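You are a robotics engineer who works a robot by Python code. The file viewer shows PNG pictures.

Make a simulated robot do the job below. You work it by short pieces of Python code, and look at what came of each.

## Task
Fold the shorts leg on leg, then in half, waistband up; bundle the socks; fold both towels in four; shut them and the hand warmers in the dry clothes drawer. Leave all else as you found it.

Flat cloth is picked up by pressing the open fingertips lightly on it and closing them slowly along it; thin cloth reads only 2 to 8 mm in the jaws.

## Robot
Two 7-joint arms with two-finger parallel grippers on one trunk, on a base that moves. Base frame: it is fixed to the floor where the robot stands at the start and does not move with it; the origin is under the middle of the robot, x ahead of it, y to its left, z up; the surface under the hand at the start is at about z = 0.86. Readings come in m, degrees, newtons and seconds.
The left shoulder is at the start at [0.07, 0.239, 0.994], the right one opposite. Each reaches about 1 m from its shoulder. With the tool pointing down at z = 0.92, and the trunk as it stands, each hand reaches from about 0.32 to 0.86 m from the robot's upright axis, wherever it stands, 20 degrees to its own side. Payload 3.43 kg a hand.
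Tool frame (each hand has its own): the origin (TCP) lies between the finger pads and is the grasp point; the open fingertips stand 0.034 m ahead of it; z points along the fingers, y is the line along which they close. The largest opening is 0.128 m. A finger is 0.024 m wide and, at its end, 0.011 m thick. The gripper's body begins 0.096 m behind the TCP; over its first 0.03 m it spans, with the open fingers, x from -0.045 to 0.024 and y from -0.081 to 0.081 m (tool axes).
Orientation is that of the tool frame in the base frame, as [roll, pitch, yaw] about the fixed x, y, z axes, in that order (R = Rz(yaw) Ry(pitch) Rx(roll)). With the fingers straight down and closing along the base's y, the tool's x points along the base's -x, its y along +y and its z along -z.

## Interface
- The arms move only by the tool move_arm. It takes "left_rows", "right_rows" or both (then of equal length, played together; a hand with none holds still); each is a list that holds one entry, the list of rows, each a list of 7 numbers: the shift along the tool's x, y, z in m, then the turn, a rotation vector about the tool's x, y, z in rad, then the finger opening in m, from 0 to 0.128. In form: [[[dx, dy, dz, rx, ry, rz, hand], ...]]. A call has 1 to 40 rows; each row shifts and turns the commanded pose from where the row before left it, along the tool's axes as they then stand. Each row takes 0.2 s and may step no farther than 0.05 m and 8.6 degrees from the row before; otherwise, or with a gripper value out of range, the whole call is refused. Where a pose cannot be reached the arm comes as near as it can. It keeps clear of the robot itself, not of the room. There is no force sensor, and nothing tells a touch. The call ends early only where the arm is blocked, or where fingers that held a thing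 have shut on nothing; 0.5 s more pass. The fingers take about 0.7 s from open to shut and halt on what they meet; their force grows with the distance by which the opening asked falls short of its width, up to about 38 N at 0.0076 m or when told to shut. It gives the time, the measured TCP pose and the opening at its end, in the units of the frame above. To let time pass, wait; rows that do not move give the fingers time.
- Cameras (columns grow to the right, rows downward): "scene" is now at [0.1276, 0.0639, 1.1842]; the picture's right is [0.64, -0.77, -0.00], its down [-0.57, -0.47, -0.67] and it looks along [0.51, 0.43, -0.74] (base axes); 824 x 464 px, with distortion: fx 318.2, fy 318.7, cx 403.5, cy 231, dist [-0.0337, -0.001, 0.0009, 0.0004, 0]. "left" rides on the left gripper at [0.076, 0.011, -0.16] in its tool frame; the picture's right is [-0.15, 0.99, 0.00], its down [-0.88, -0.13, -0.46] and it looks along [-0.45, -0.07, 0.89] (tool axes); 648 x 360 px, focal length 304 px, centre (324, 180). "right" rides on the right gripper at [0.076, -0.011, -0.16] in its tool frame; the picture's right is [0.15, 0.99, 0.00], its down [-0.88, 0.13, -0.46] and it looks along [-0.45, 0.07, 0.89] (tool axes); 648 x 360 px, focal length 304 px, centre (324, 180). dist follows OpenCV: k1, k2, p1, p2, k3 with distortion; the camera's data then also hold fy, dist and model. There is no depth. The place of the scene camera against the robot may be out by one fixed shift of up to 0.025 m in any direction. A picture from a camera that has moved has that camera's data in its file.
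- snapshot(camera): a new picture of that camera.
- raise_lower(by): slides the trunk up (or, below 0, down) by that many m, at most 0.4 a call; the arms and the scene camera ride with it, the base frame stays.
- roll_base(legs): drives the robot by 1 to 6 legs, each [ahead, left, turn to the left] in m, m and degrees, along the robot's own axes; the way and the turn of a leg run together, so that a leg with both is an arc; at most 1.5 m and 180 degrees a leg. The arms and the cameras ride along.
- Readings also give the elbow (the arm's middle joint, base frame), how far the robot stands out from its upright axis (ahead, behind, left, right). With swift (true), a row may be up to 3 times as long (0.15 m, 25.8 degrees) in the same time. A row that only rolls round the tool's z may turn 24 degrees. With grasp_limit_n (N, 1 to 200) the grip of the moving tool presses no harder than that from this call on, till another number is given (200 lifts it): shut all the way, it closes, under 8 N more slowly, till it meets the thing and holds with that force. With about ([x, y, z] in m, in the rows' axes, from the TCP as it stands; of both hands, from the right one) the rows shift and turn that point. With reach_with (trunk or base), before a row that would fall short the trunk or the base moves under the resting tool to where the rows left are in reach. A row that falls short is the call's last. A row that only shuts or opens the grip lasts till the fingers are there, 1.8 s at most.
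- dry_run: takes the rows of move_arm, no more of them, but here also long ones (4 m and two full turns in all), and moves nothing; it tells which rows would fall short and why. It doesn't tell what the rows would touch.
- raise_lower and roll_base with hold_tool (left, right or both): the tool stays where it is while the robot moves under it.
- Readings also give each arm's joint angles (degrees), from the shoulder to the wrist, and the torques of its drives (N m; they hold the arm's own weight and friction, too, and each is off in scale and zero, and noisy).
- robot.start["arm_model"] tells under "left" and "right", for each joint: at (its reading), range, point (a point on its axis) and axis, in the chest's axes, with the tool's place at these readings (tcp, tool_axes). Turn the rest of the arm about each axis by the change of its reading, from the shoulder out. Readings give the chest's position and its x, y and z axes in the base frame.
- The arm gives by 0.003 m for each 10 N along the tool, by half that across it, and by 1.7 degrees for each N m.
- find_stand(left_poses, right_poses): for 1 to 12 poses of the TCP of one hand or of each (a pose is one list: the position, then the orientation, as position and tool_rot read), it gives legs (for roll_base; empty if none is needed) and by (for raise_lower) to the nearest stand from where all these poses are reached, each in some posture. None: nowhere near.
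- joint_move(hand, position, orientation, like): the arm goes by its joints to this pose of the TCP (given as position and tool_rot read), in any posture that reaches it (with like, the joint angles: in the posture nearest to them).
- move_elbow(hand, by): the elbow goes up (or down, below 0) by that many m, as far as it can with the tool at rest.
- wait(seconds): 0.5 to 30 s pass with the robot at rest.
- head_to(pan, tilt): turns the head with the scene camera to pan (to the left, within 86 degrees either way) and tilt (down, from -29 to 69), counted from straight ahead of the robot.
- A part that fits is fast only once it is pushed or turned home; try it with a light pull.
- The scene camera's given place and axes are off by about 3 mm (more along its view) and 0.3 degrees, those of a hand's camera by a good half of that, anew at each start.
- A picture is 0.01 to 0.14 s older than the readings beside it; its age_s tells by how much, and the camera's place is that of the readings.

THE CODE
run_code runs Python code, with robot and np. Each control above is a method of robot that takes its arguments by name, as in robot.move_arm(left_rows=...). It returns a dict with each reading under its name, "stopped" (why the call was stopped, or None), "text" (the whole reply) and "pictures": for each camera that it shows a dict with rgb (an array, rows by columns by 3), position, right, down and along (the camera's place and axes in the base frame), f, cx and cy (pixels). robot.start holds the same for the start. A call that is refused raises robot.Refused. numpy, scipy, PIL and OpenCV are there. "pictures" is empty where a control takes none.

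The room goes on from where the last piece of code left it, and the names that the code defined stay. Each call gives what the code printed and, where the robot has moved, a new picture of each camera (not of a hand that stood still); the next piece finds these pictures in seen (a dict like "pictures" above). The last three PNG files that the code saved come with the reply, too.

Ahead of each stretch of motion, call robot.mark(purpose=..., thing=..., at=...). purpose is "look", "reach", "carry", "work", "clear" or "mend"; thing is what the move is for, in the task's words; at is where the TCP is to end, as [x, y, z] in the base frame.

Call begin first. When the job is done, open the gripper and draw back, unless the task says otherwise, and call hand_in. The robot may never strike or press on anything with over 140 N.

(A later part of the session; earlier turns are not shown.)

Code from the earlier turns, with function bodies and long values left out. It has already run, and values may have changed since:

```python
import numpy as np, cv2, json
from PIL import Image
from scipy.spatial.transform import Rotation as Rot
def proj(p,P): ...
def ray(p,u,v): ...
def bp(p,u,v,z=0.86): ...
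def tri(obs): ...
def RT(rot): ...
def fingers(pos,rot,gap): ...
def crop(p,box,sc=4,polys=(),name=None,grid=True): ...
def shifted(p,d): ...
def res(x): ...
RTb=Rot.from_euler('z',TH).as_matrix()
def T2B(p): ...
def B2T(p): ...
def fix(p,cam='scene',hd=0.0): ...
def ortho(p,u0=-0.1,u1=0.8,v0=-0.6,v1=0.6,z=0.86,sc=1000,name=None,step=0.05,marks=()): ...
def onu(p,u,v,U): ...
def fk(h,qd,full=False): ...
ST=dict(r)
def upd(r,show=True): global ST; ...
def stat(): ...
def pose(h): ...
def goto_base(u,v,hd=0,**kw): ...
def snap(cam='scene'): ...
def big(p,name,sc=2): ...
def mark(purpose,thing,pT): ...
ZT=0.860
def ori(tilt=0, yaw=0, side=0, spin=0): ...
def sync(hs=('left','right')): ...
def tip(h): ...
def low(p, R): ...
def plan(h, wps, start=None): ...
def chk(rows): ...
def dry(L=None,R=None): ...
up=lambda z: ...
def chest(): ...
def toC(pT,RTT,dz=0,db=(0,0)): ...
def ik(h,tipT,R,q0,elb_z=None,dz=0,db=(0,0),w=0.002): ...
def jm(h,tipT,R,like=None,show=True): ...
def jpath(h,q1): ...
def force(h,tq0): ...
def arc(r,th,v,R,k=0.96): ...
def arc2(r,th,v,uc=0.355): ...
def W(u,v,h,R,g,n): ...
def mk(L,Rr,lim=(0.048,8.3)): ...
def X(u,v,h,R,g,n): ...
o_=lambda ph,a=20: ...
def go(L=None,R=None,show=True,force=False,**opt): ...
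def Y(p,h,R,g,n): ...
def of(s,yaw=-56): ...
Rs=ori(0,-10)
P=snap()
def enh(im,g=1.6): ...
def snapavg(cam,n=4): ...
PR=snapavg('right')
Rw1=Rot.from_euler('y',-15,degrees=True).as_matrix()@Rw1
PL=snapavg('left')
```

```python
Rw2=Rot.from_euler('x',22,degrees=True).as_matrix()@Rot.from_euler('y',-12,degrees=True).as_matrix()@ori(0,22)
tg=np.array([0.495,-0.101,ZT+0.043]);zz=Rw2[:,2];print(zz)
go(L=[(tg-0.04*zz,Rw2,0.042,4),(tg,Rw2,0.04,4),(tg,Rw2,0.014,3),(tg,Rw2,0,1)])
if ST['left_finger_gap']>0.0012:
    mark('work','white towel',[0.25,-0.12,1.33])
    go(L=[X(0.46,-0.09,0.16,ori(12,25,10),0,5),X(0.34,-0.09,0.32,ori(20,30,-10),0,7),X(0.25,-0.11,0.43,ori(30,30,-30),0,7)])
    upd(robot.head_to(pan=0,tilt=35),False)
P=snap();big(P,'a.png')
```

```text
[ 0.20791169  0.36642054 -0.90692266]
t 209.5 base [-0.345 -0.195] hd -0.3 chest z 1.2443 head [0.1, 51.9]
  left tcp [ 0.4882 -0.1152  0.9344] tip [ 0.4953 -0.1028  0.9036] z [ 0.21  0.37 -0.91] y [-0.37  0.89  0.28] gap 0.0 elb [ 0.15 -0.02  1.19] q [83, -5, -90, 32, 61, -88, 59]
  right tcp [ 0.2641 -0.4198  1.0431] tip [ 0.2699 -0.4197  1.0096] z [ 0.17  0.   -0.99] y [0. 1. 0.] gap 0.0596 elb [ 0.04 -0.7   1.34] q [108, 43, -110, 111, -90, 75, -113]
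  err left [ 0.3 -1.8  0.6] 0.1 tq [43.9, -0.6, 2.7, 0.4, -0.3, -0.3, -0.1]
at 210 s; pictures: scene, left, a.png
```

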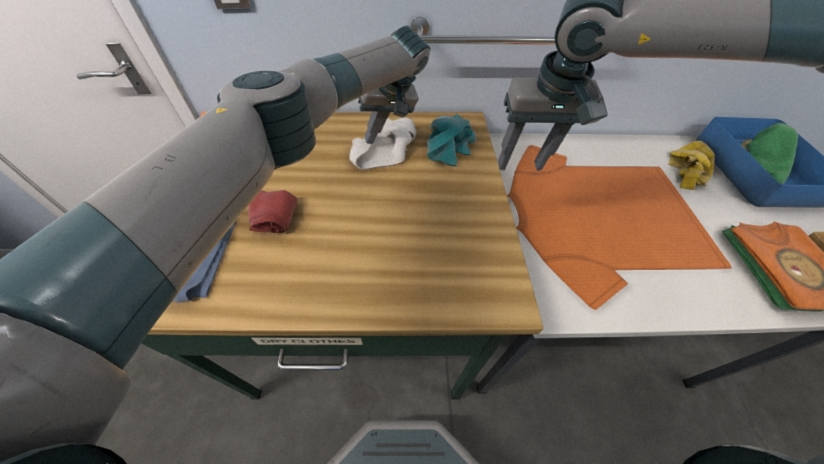

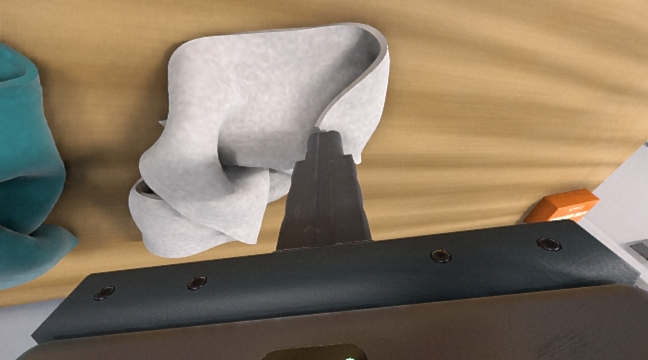

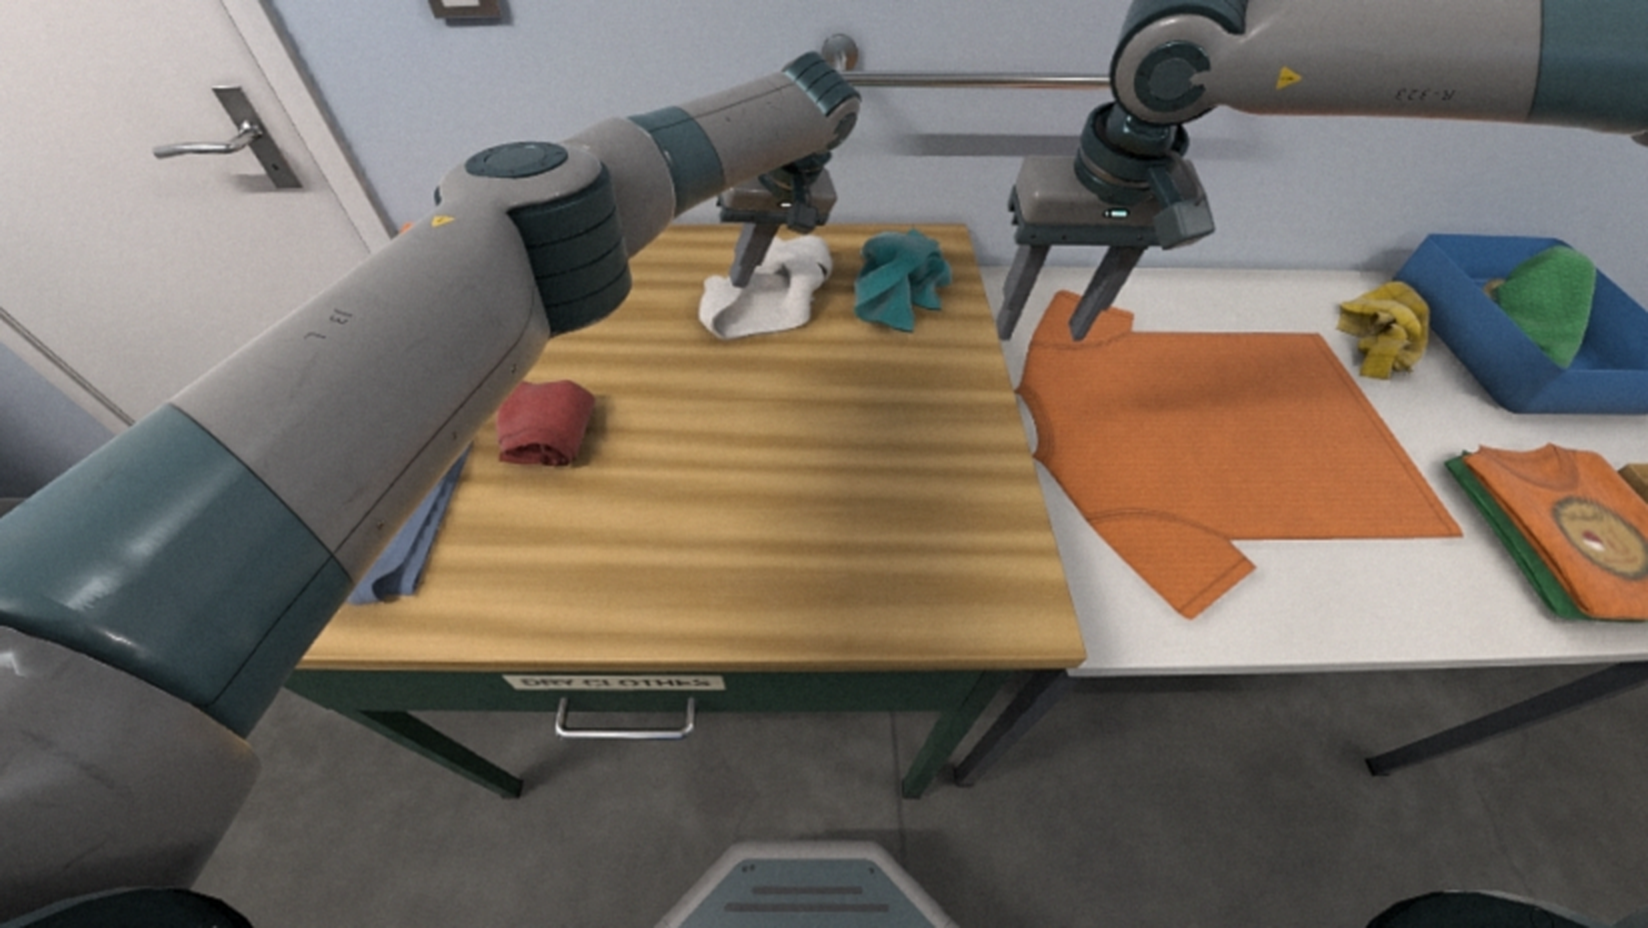

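```python
PL=snapavg('left');Image.fromarray(enh(crop(PL,(260,70,400,190),8))).save('a.png');P=snapavg('scene');crop(P,(335,100,425,180),12,name='b.png');PR=snapavg('right');crop(PR,(430,200,580,300),8,name='c.png');
```

```text
at 210 s; pictures: a.png, b.png, c.png
```

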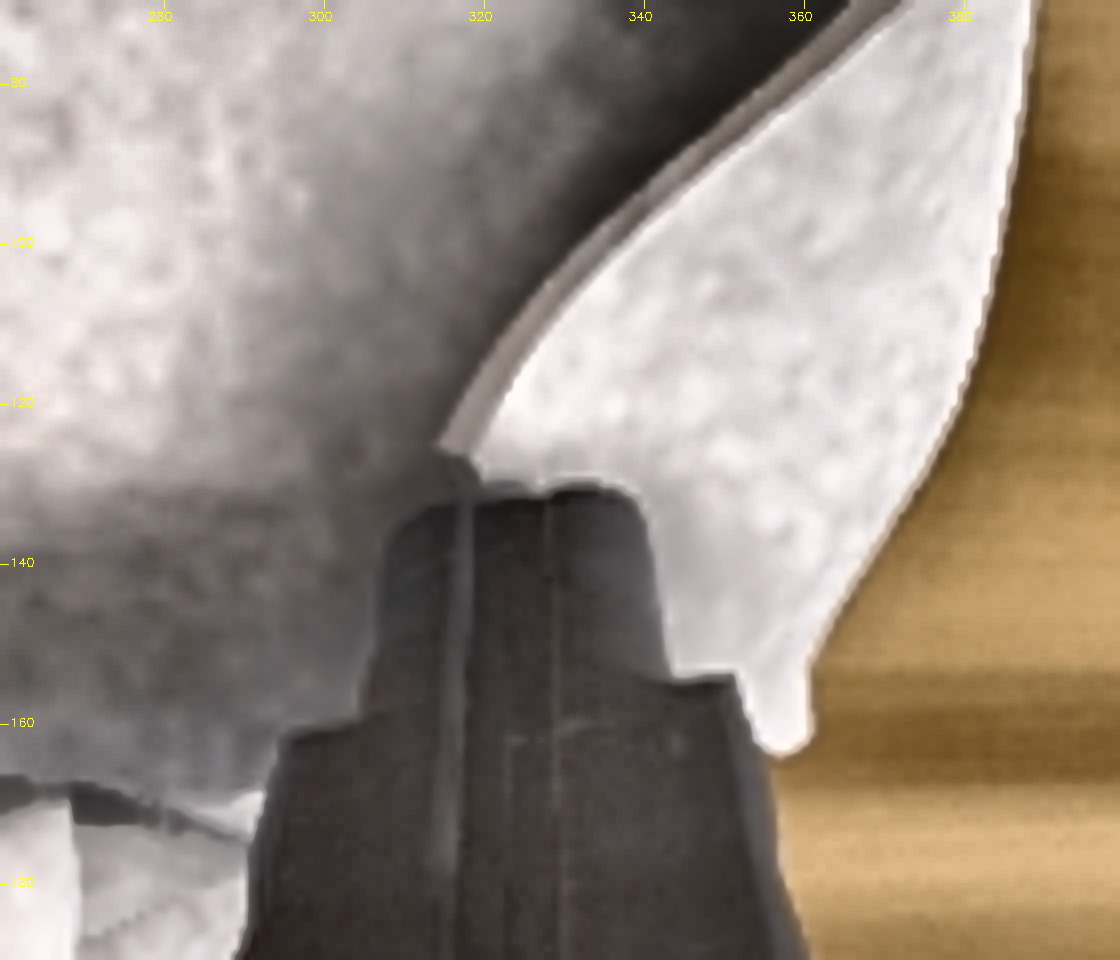

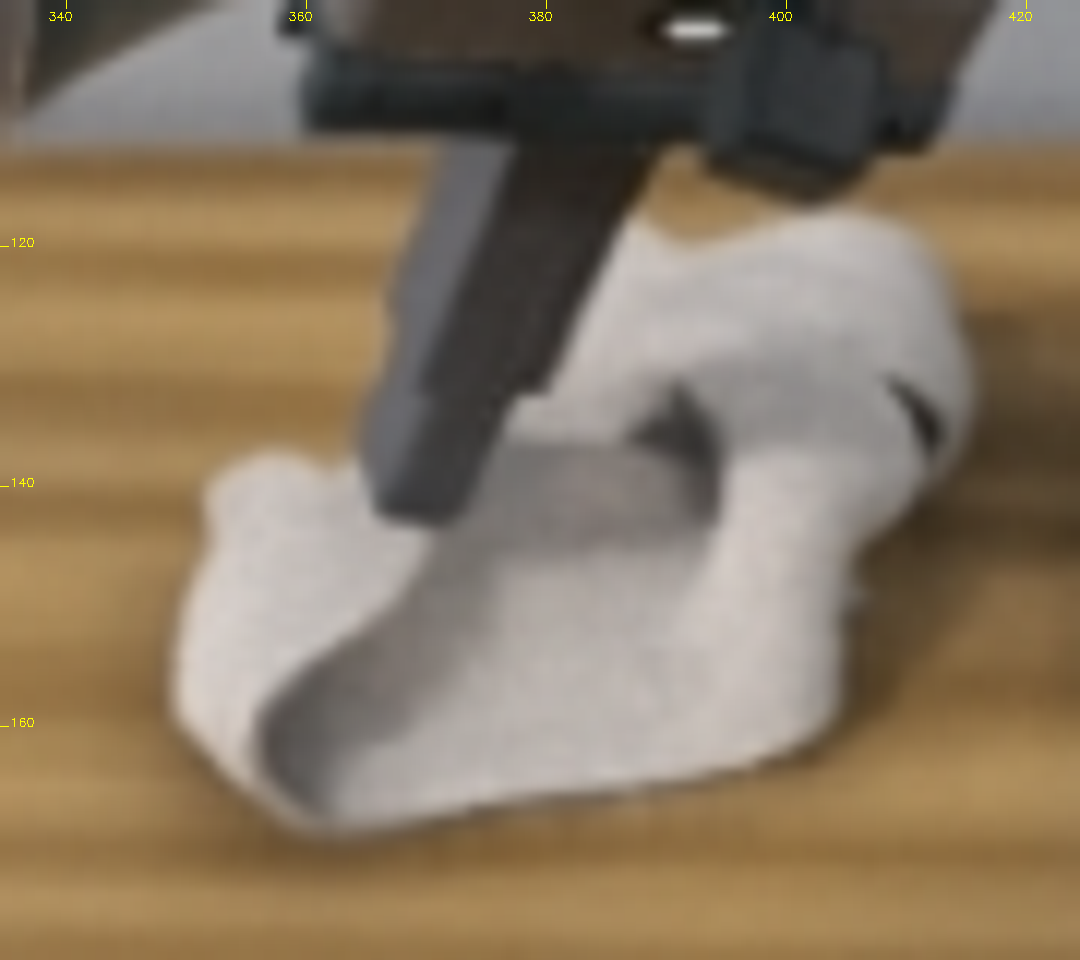

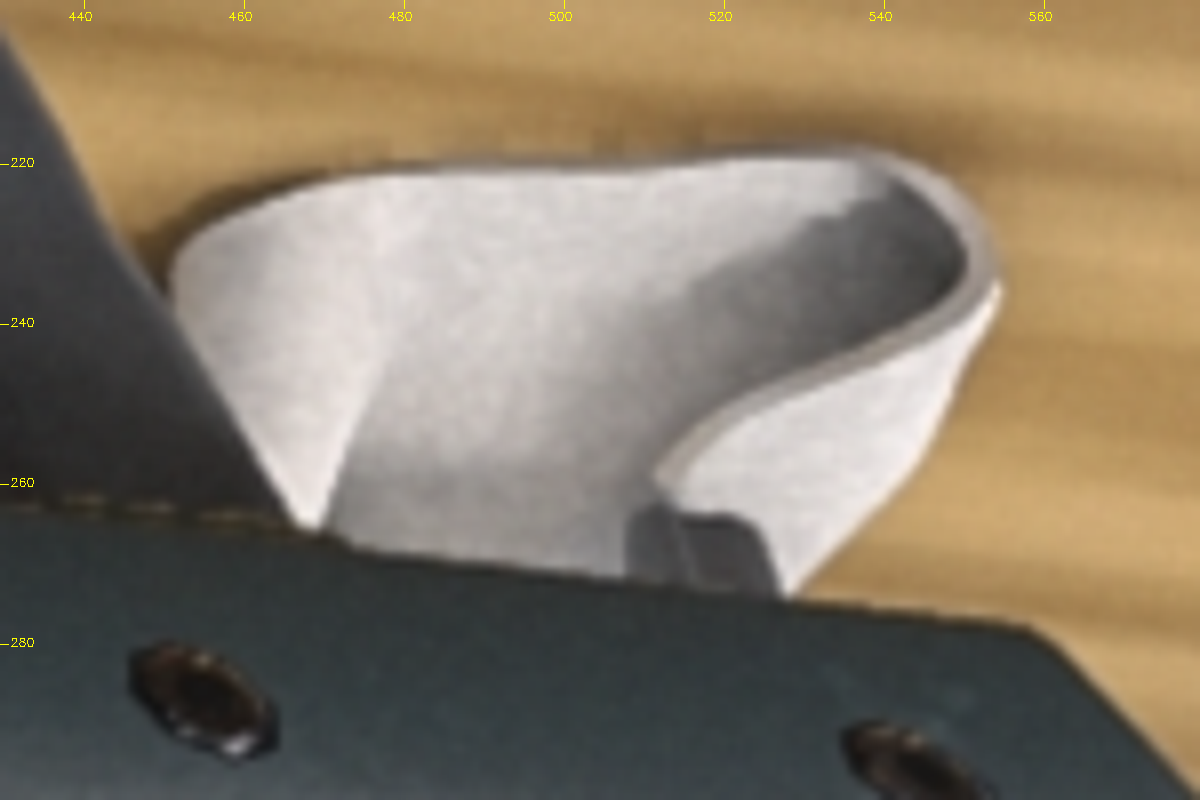

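```python
mark('mend','white towel',tg-0.075*zz)
go(L=[(tg-0.025*zz,Rw2,0.01,2),(tg-0.045*zz+[0,0.005,0],Rw2,0.06,3)])
PL=snapavg('left');Image.fromarray(enh(crop(PL,(240,40,420,190),7))).save('a.png');P=snapavg('scene');crop(P,(335,100,425,180),12,name='b.png');PR=snapavg('right');crop(PR,(430,200,580,300),8,name='c.png');
```

```text
t 211.1 base [-0.345 -0.195] hd -0.3 chest z 1.2445 head [0.1, 51.9]
  left tcp [ 0.4789 -0.1263  0.9751] tip [ 0.4859 -0.1138  0.9443] z [ 0.21  0.37 -0.91] y [-0.37  0.89  0.27] gap 0.06 elb [ 0.15 -0.01  1.22] q [86, -3, -91, 38, 64, -92, 62]
  right tcp [ 0.2641 -0.42    1.043 ] tip [ 0.27   -0.4199  1.0095] z [ 0.17  0.   -0.99] y [0. 1. 0.] gap 0.0596 elb [ 0.04 -0.7   1.34] q [108, 43, -110, 111, -90, 75, -113]
  err left [ 0.3 -1.3  0.5] 0.1 tq [44.8, -0.8, 3.4, -0.0, -0.3, -0.2, -0.2]
at 211 s; pictures: scene, left, a.png, b.png, c.png
```

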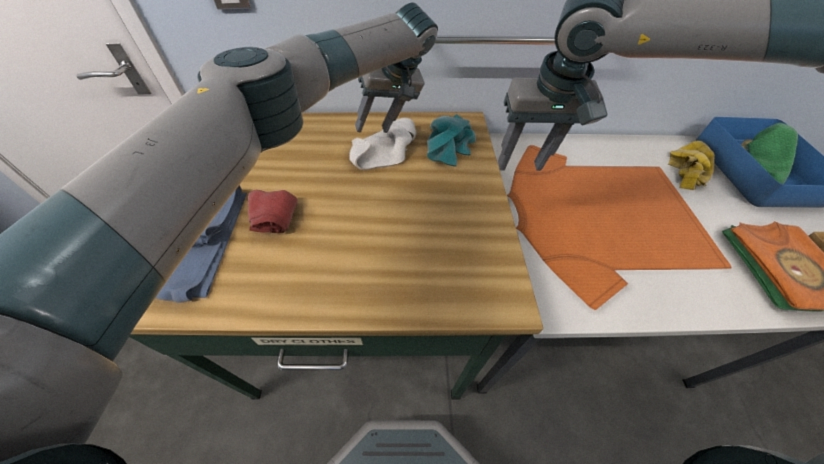

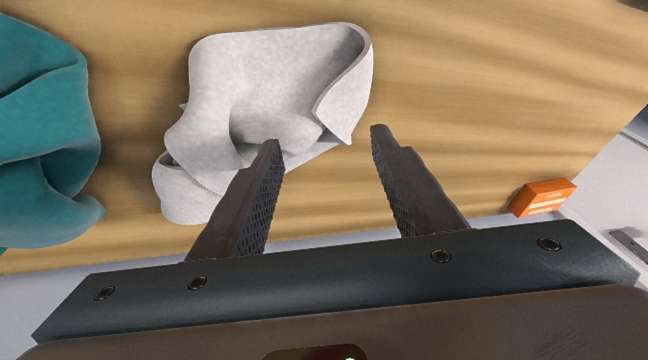

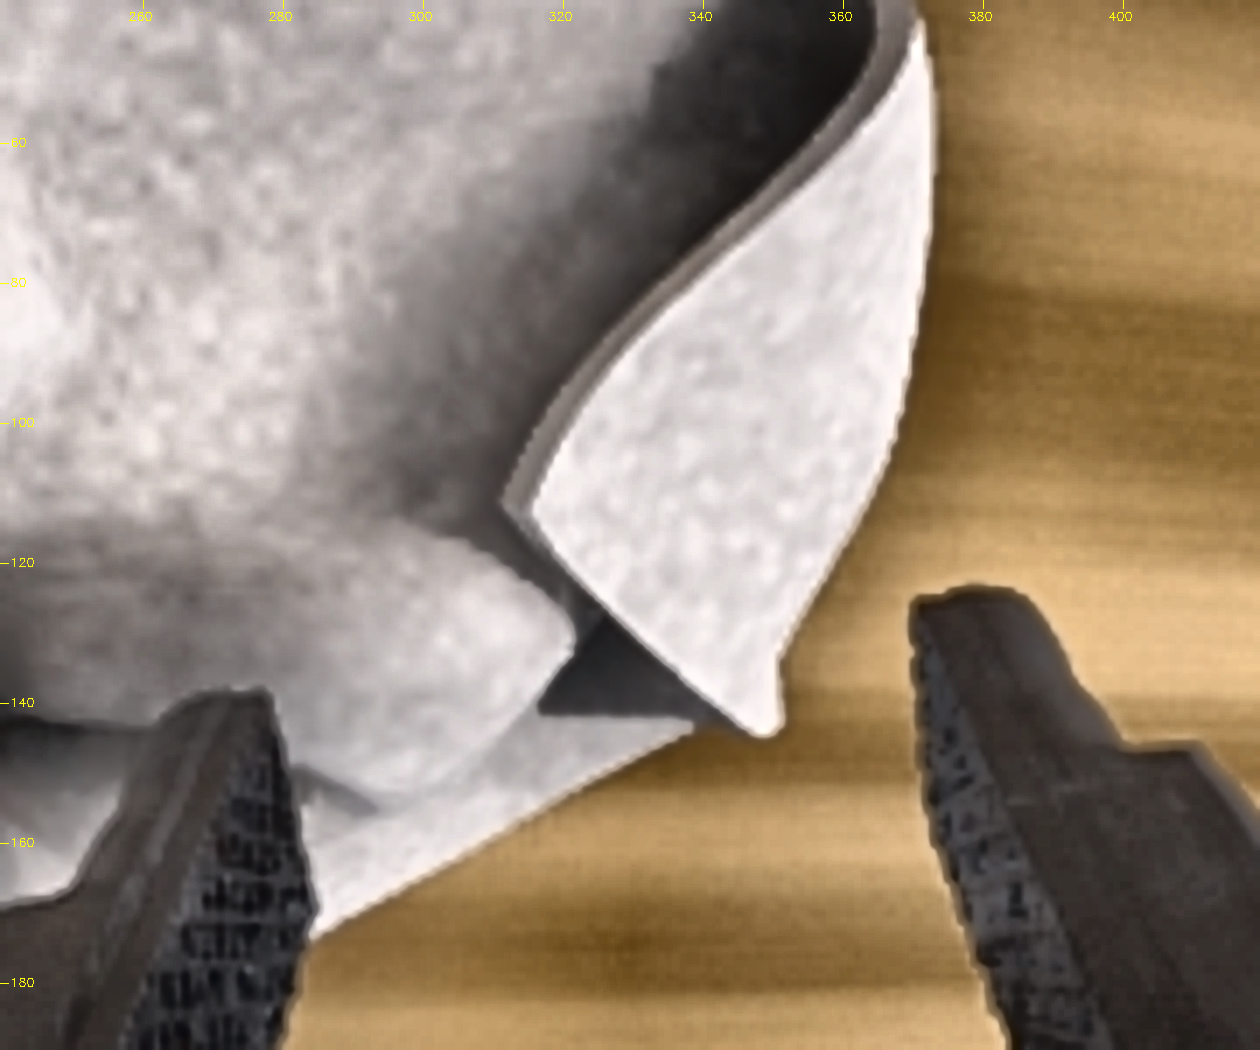

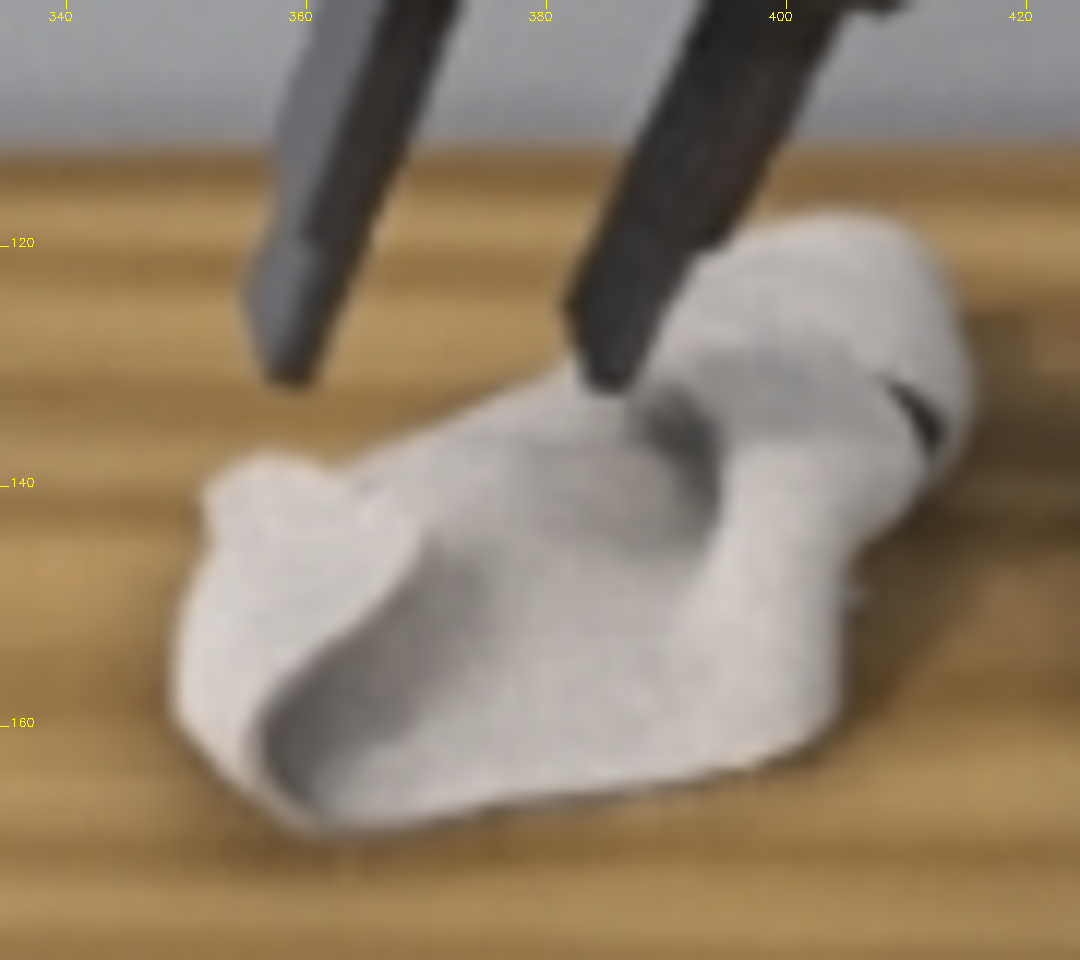

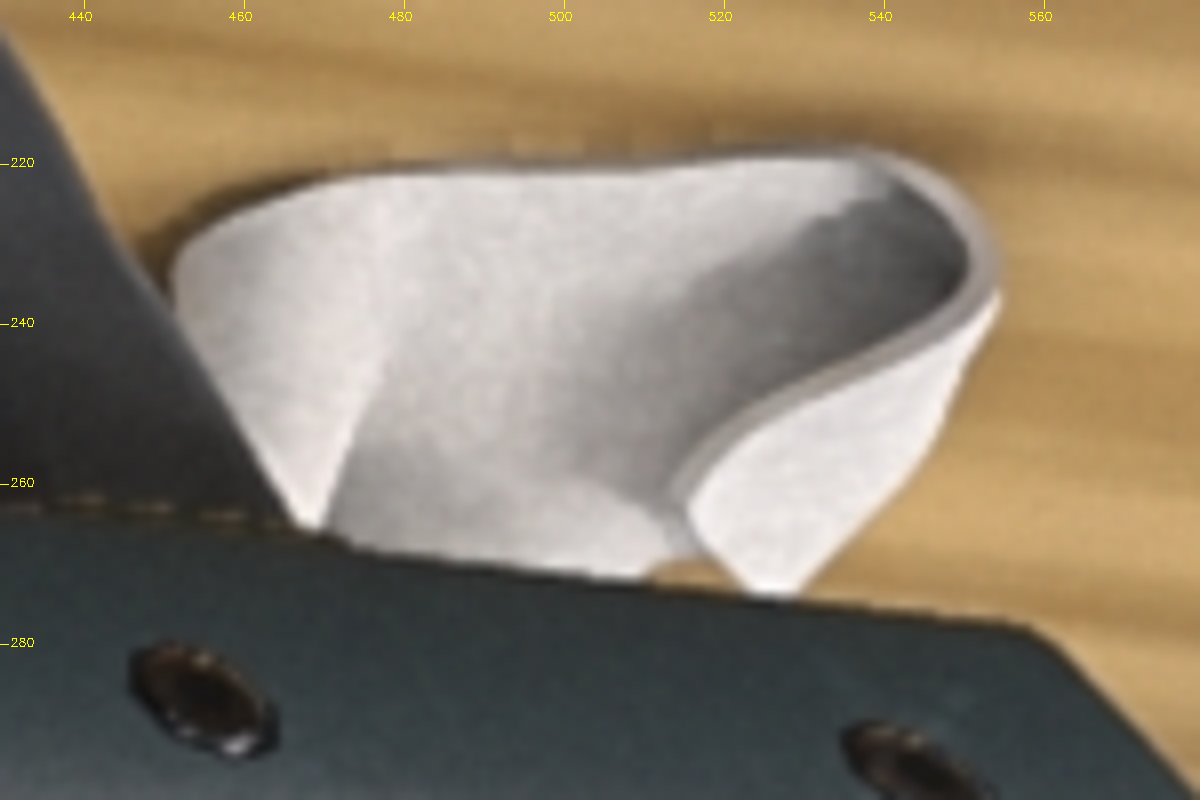

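```python
for nm,ob in dict(W1=[(P,370.3,144.5),(PR,514.5,263.5),(PL,313.5,112)],Cfront=[(P,357,162),(PR,553,232),(PL,368,42)],back=[(P,354,139),(PL,349,143)]).items():
    X_,e=tri(ob);print(nm,B2T(X_).round(4),e)
def frame(z,y):
    z=np.array(z,float);z/=np.linalg.norm(z);y=np.array(y,float);y-=z*(y@z);y/=np.linalg.norm(y);return np.stack([np.cross(y,z),y,z],1)
def aim(az,pitch,yup=1):
    a,p=np.radians([az,pitch]);return frame([np.cos(a)*np.cos(p),np.sin(a)*np.cos(p),-np.sin(p)],[0,0,yup])
for yup in(1,-1):
    R_=aim(50,28,yup);print(yup,R_[:,0].round(2),ik('right',[0.49,-0.1,0.895],R_,ST['right_joint angles'],-0.1))
```

```text
W1 [ 0.4814 -0.1118  0.901 ] [array([-0.5, -0.3]), array([ 0.9, -0.3]), array([-3.2,  0. ])]
Cfront [ 0.4267 -0.0789  0.8883] [array([-1.2, -0.2]), array([0.8, 1.5]), array([-5.4, -3.1])]
back [ 0.5134 -0.0662  0.895 ] [array([-0.2, -0.2]), array([-0.7, -0.7])]
1 [-0.77  0.64  0.  ] (array([  77.,   16., -104.,   70., -132.,   10.,  -52.]), np.float64(0.0), array([ 0.14, -0.53,  1.14]))
-1 [ 0.77 -0.64  0.  ] (array([  94.,    6., -133.,   67., -162.,    2., -170.]), np.float64(0.0174), array([ 0.16, -0.46,  1.25]))
at 211 s; pictures: none, as the robot has not moved
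```

```python
Rw=aim(60,28);tg=np.array([0.487,-0.088,ZT+0.034]);zz=Rw[:,2]
mark('reach','white towel',tg-0.034*zz)
go(L=[X(0.44,-0.05,0.14,ori(12,15,10),0.06,4),X(0.25,0.2,0.2,ori(10,0,-10),0.05,10)],R=[X(0.30,-0.36,0.14,ori(20,-10,15),0.05,4),(tg-0.075*zz+up(0.005),Rw,0.032,10)])
PR=snapavg('right');Image.fromarray(enh(crop(PR,(220,40,440,230),5,[fingers(T2B(tg-0.034*zz),Rot.from_matrix(RTb@Rw).as_euler('xyz',degrees=True),0.032)[i] for i in(0,1)]))).save('a.png');P=snapavg('scene');crop(P,(335,100,455,190),10,name='b.png')
```

```text
t 215.4 base [-0.345 -0.195] hd -0.3 chest z 1.2434 head [0.1, 51.9]
  left tcp [0.2444 0.2055 1.0933] tip [0.2503 0.1997 1.0603] z [ 0.17 -0.17 -0.97] y [-0.    0.98 -0.17] gap 0.0511 elb [-0.07  0.43  1.24] q [84, 67, -70, 106, 93, -91, 41]
  right tcp [ 0.439  -0.1691  0.951 ] tip [ 0.4541 -0.1432  0.935 ] z [ 0.44  0.76 -0.47] y [0.23 0.41 0.88] gap 0.0315 elb [ 0.11 -0.6   1.13] q [74, 27, -91, 79, -84, 18, -111]
  err left [ 0.3 -0.3  0.3] 0.1 tq [24.7, 1.2, 6.9, 0.3, 0.0, 0.5, -0.1]
  err right [0.1 2.2 0.8] 0.2 tq [38.2, -0.2, 7.6, 1.3, 0.2, -1.2, 0.2]
at 215 s; pictures: scene, right, left, a.png, b.png
```

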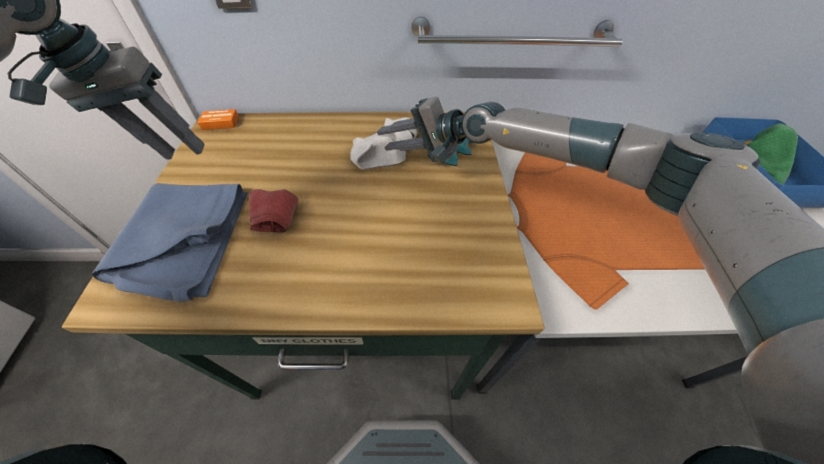

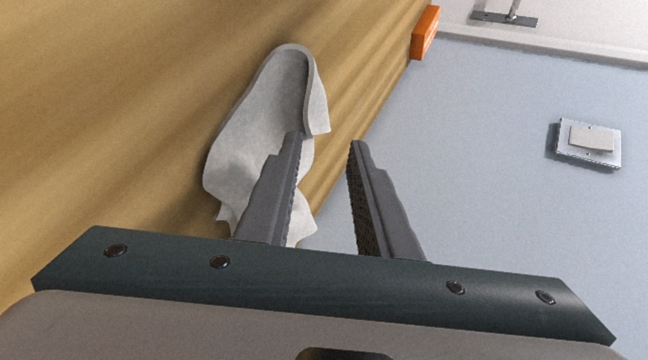

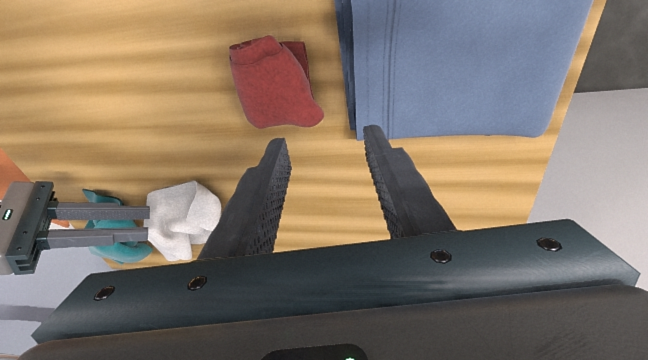

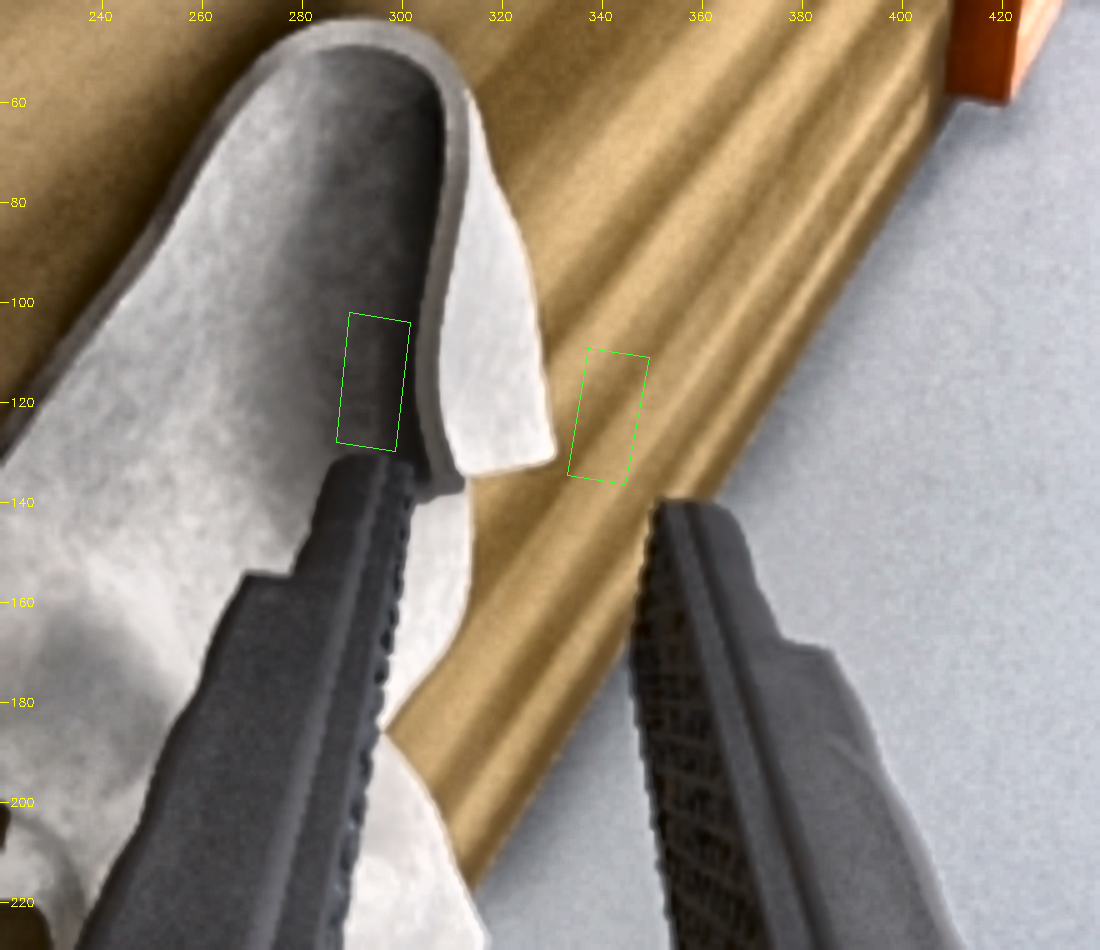

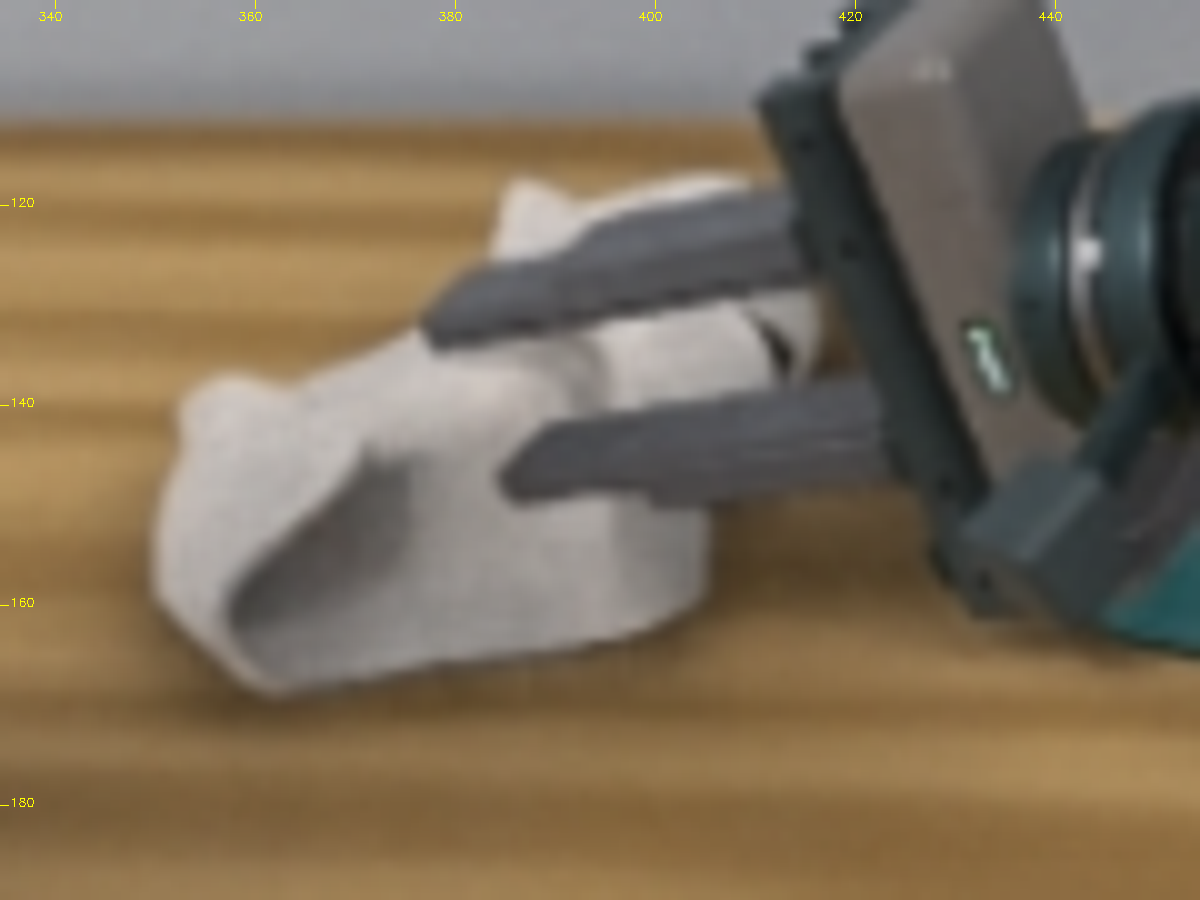

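```python
go(R=[(tg-0.035*zz+up(-0.009),Rw,0.032,3),(tg+up(-0.003),Rw,0.032,4),(tg+up(0.002),Rw,0.014,2),(tg+up(0.002),Rw,0,1)])
PR=snapavg('right');Image.fromarray(enh(crop(PR,(220,20,440,230),5))).save('a.png')
```

```text
t 219.0 base [-0.345 -0.195] hd -0.3 chest z 1.2434 head [0.1, 51.9]
  left tcp [0.2443 0.2053 1.093 ] tip [0.2503 0.1995 1.06  ] z [ 0.17 -0.17 -0.97] y [-0.    0.98 -0.17] gap 0.0511 elb [-0.07  0.43  1.24] q [84, 67, -70, 106, 93, -91, 41]
  right tcp [ 0.472  -0.1134  0.9115] tip [ 0.487  -0.0874  0.8955] z [ 0.44  0.76 -0.47] y [0.24 0.41 0.88] gap 0.0023 elb [ 0.12 -0.52  1.09] q [68, 16, -84, 63, -78, 22, -125]
  err right [ 0.1  0.6 -0.5] 0.1 tq [39.8, -0.0, 6.4, 2.1, 0.3, -1.1, 0.2]
at 219 s; pictures: scene, right, a.png
```

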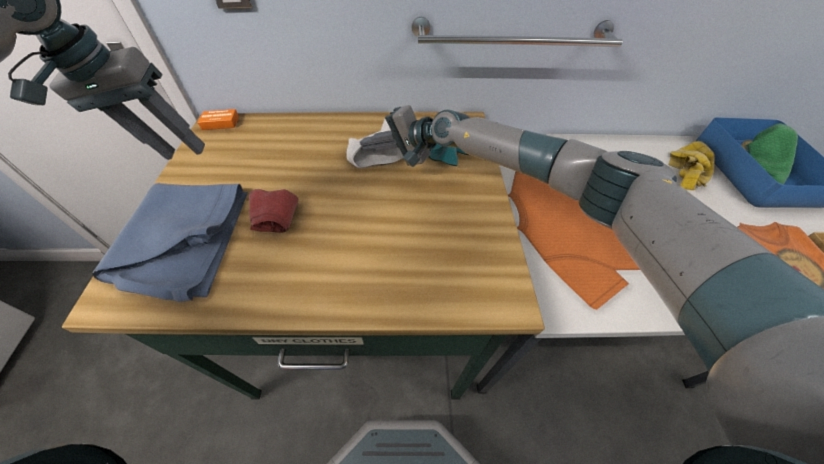

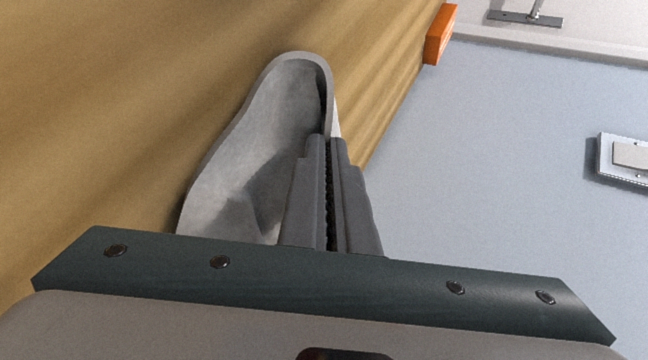

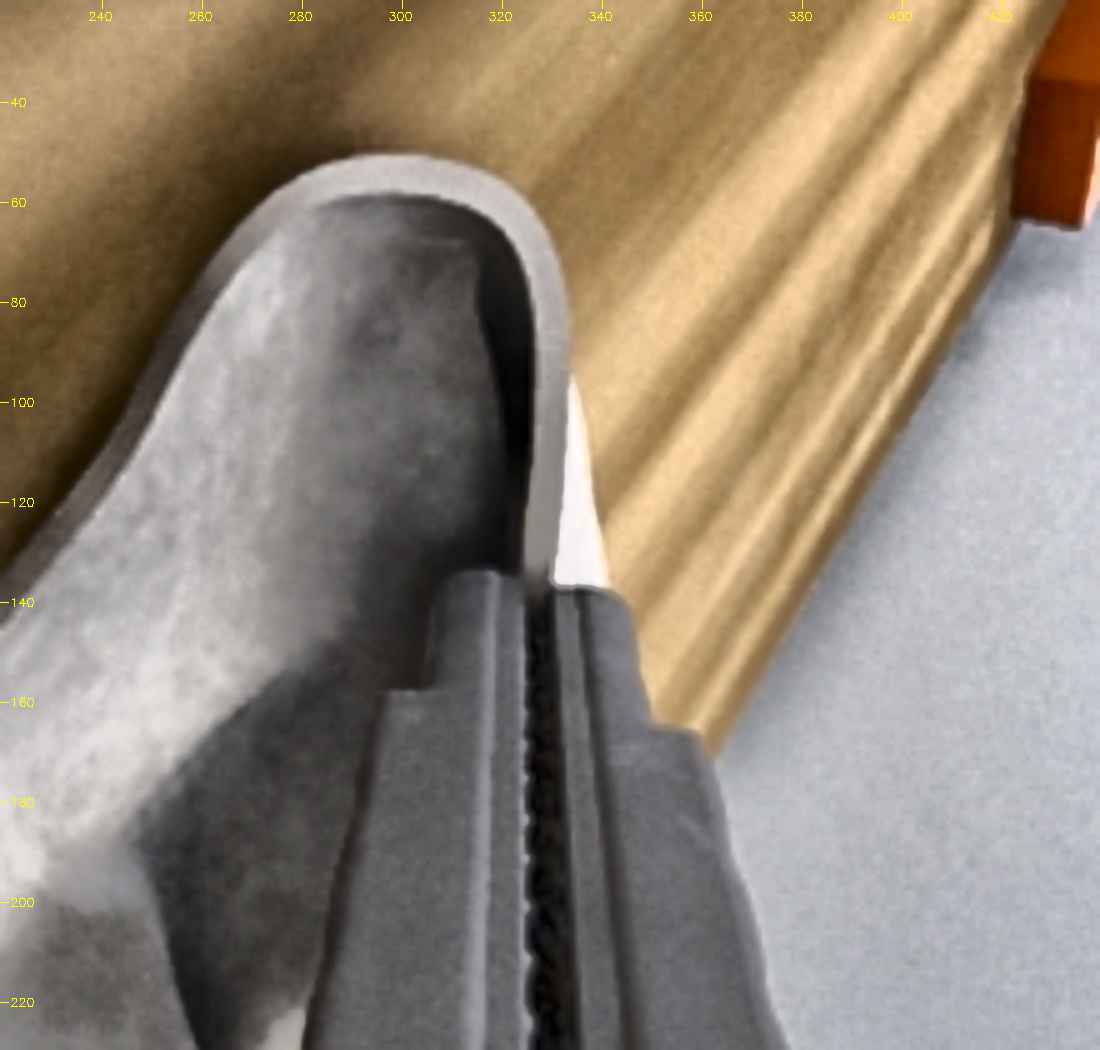

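```python
def hang(tilt,yaw=-90,side=0): return Rot.from_euler('x',side,degrees=True).as_matrix()@Rot.from_euler('y',-tilt,degrees=True).as_matrix()@ori(0,yaw)
mark('work','white towel',[0.22,-0.26,1.31])
go(R=[X(0.47,-0.08,0.14,aim(45,32),0,4),X(0.38,-0.16,0.31,aim(20,35),0,6),X(0.25,-0.26,0.43,hang(55),0,6)])
upd(robot.head_to(pan=0,tilt=36),False)
P=snapavg('scene');big(P,'a.png')
```

```text
t 222.9 base [-0.345 -0.195] hd -0.3 chest z 1.2453 head [0.1, 51.9]
  left tcp [0.2447 0.2053 1.0927] tip [0.2506 0.1995 1.0597] z [ 0.17 -0.17 -0.97] y [-0.    0.98 -0.17] gap 0.0511 elb [-0.07  0.43  1.24] q [84, 66, -70, 106, 93, -91, 41]
  right tcp [ 0.2225 -0.2586  1.31  ] tip [ 0.2503 -0.2585  1.2904] z [ 0.82  0.   -0.58] y [0.57 0.   0.82] gap 0.0023 elb [ 0.08 -0.59  1.43] q [116, 26, -81, 129, -113, 102, 8]
  err right [0.3 1.4 0.5] 0.2 tq [28.5, -1.9, 6.2, -3.9, -0.9, -0.0, 0.3]
at 225 s; pictures: scene, right, a.png
```

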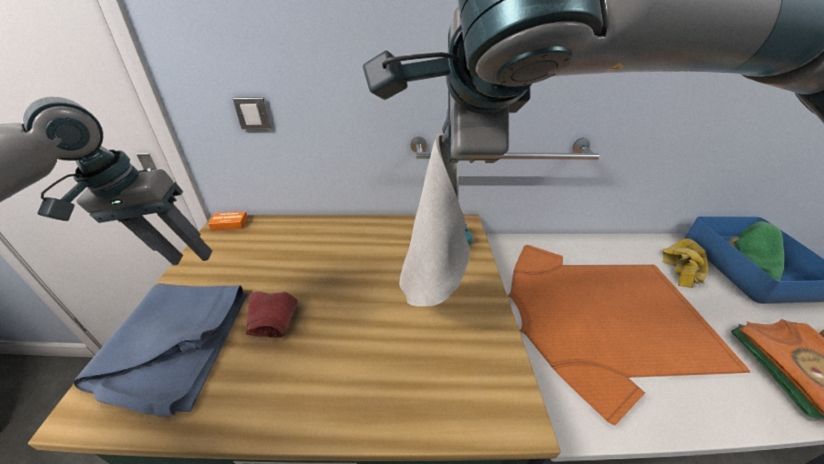

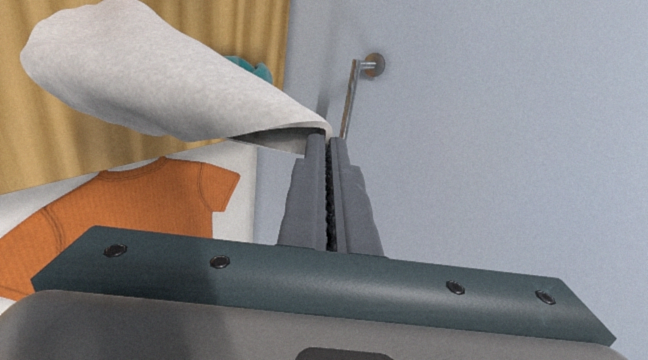

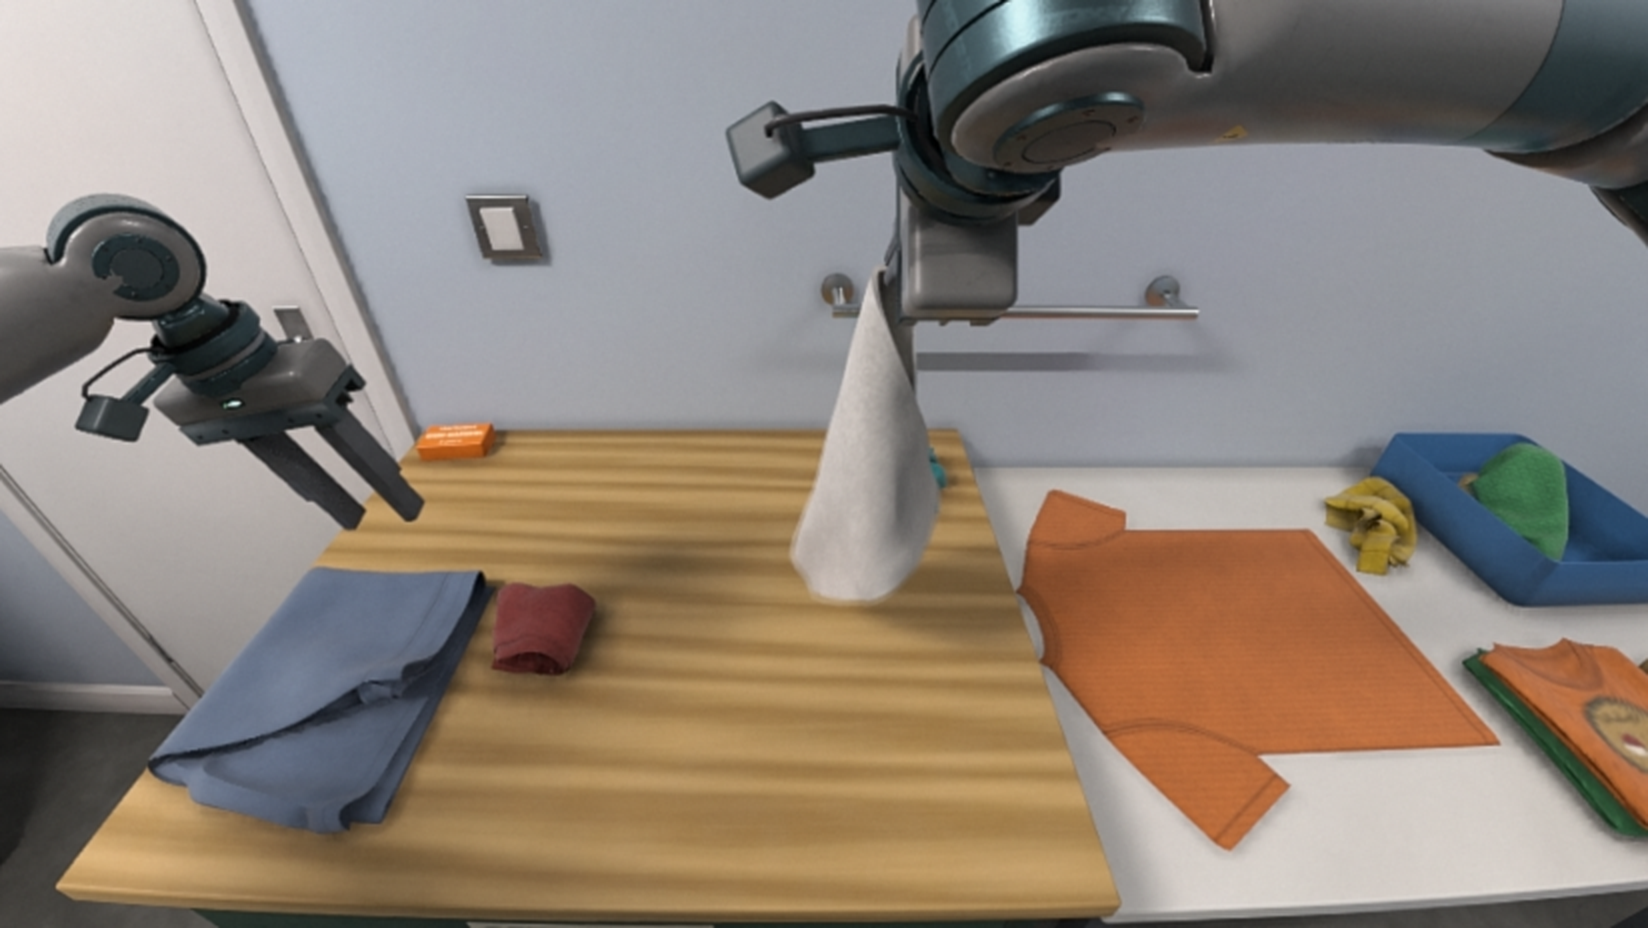

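```python
print(onu(P,425,303,0.22),onu(P,400,280,0.23))
mark('work','white towel',[0.22,-0.25,1.28])
go(R=[X(0.235,-0.255,0.41,hang(30,-140,10),0,9),X(0.22,-0.25,0.39,hang(15,-195,15),0,9)])
upd(robot.wait(seconds=1.0),False)
P=snapavg('scene',2);Image.fromarray(enh(crop(P,(330,100,530,380),4))).save('a.png')
```

```text
[ 0.22       -0.23763878  0.97328502] [ 0.23       -0.18998147  1.02494063]
t 228.9 base [-0.345 -0.195] hd -0.3 chest z 1.245 head [0.1, 36.1]
  left tcp [0.2444 0.2054 1.093 ] tip [0.2503 0.1996 1.06  ] z [ 0.17 -0.17 -0.97] y [-0.    0.98 -0.17] gap 0.0511 elb [-0.07  0.43  1.24] q [84, 67, -70, 106, 93, -91, 41]
  right tcp [ 0.2114 -0.2572  1.2829] tip [ 0.2201 -0.2489  1.2511] z [ 0.25  0.24 -0.94] y [-0.25 -0.92 -0.31] gap 0.0023 elb [ 0.09 -0.62  1.38] q [108, 30, -71, 108, -78, 94, 98]
  err right [0.2 1.3 1.2] 0.5 tq [30.2, -1.8, 6.8, -2.5, -0.4, -0.4, 0.2]
at 230 s; pictures: scene, right, a.png
```

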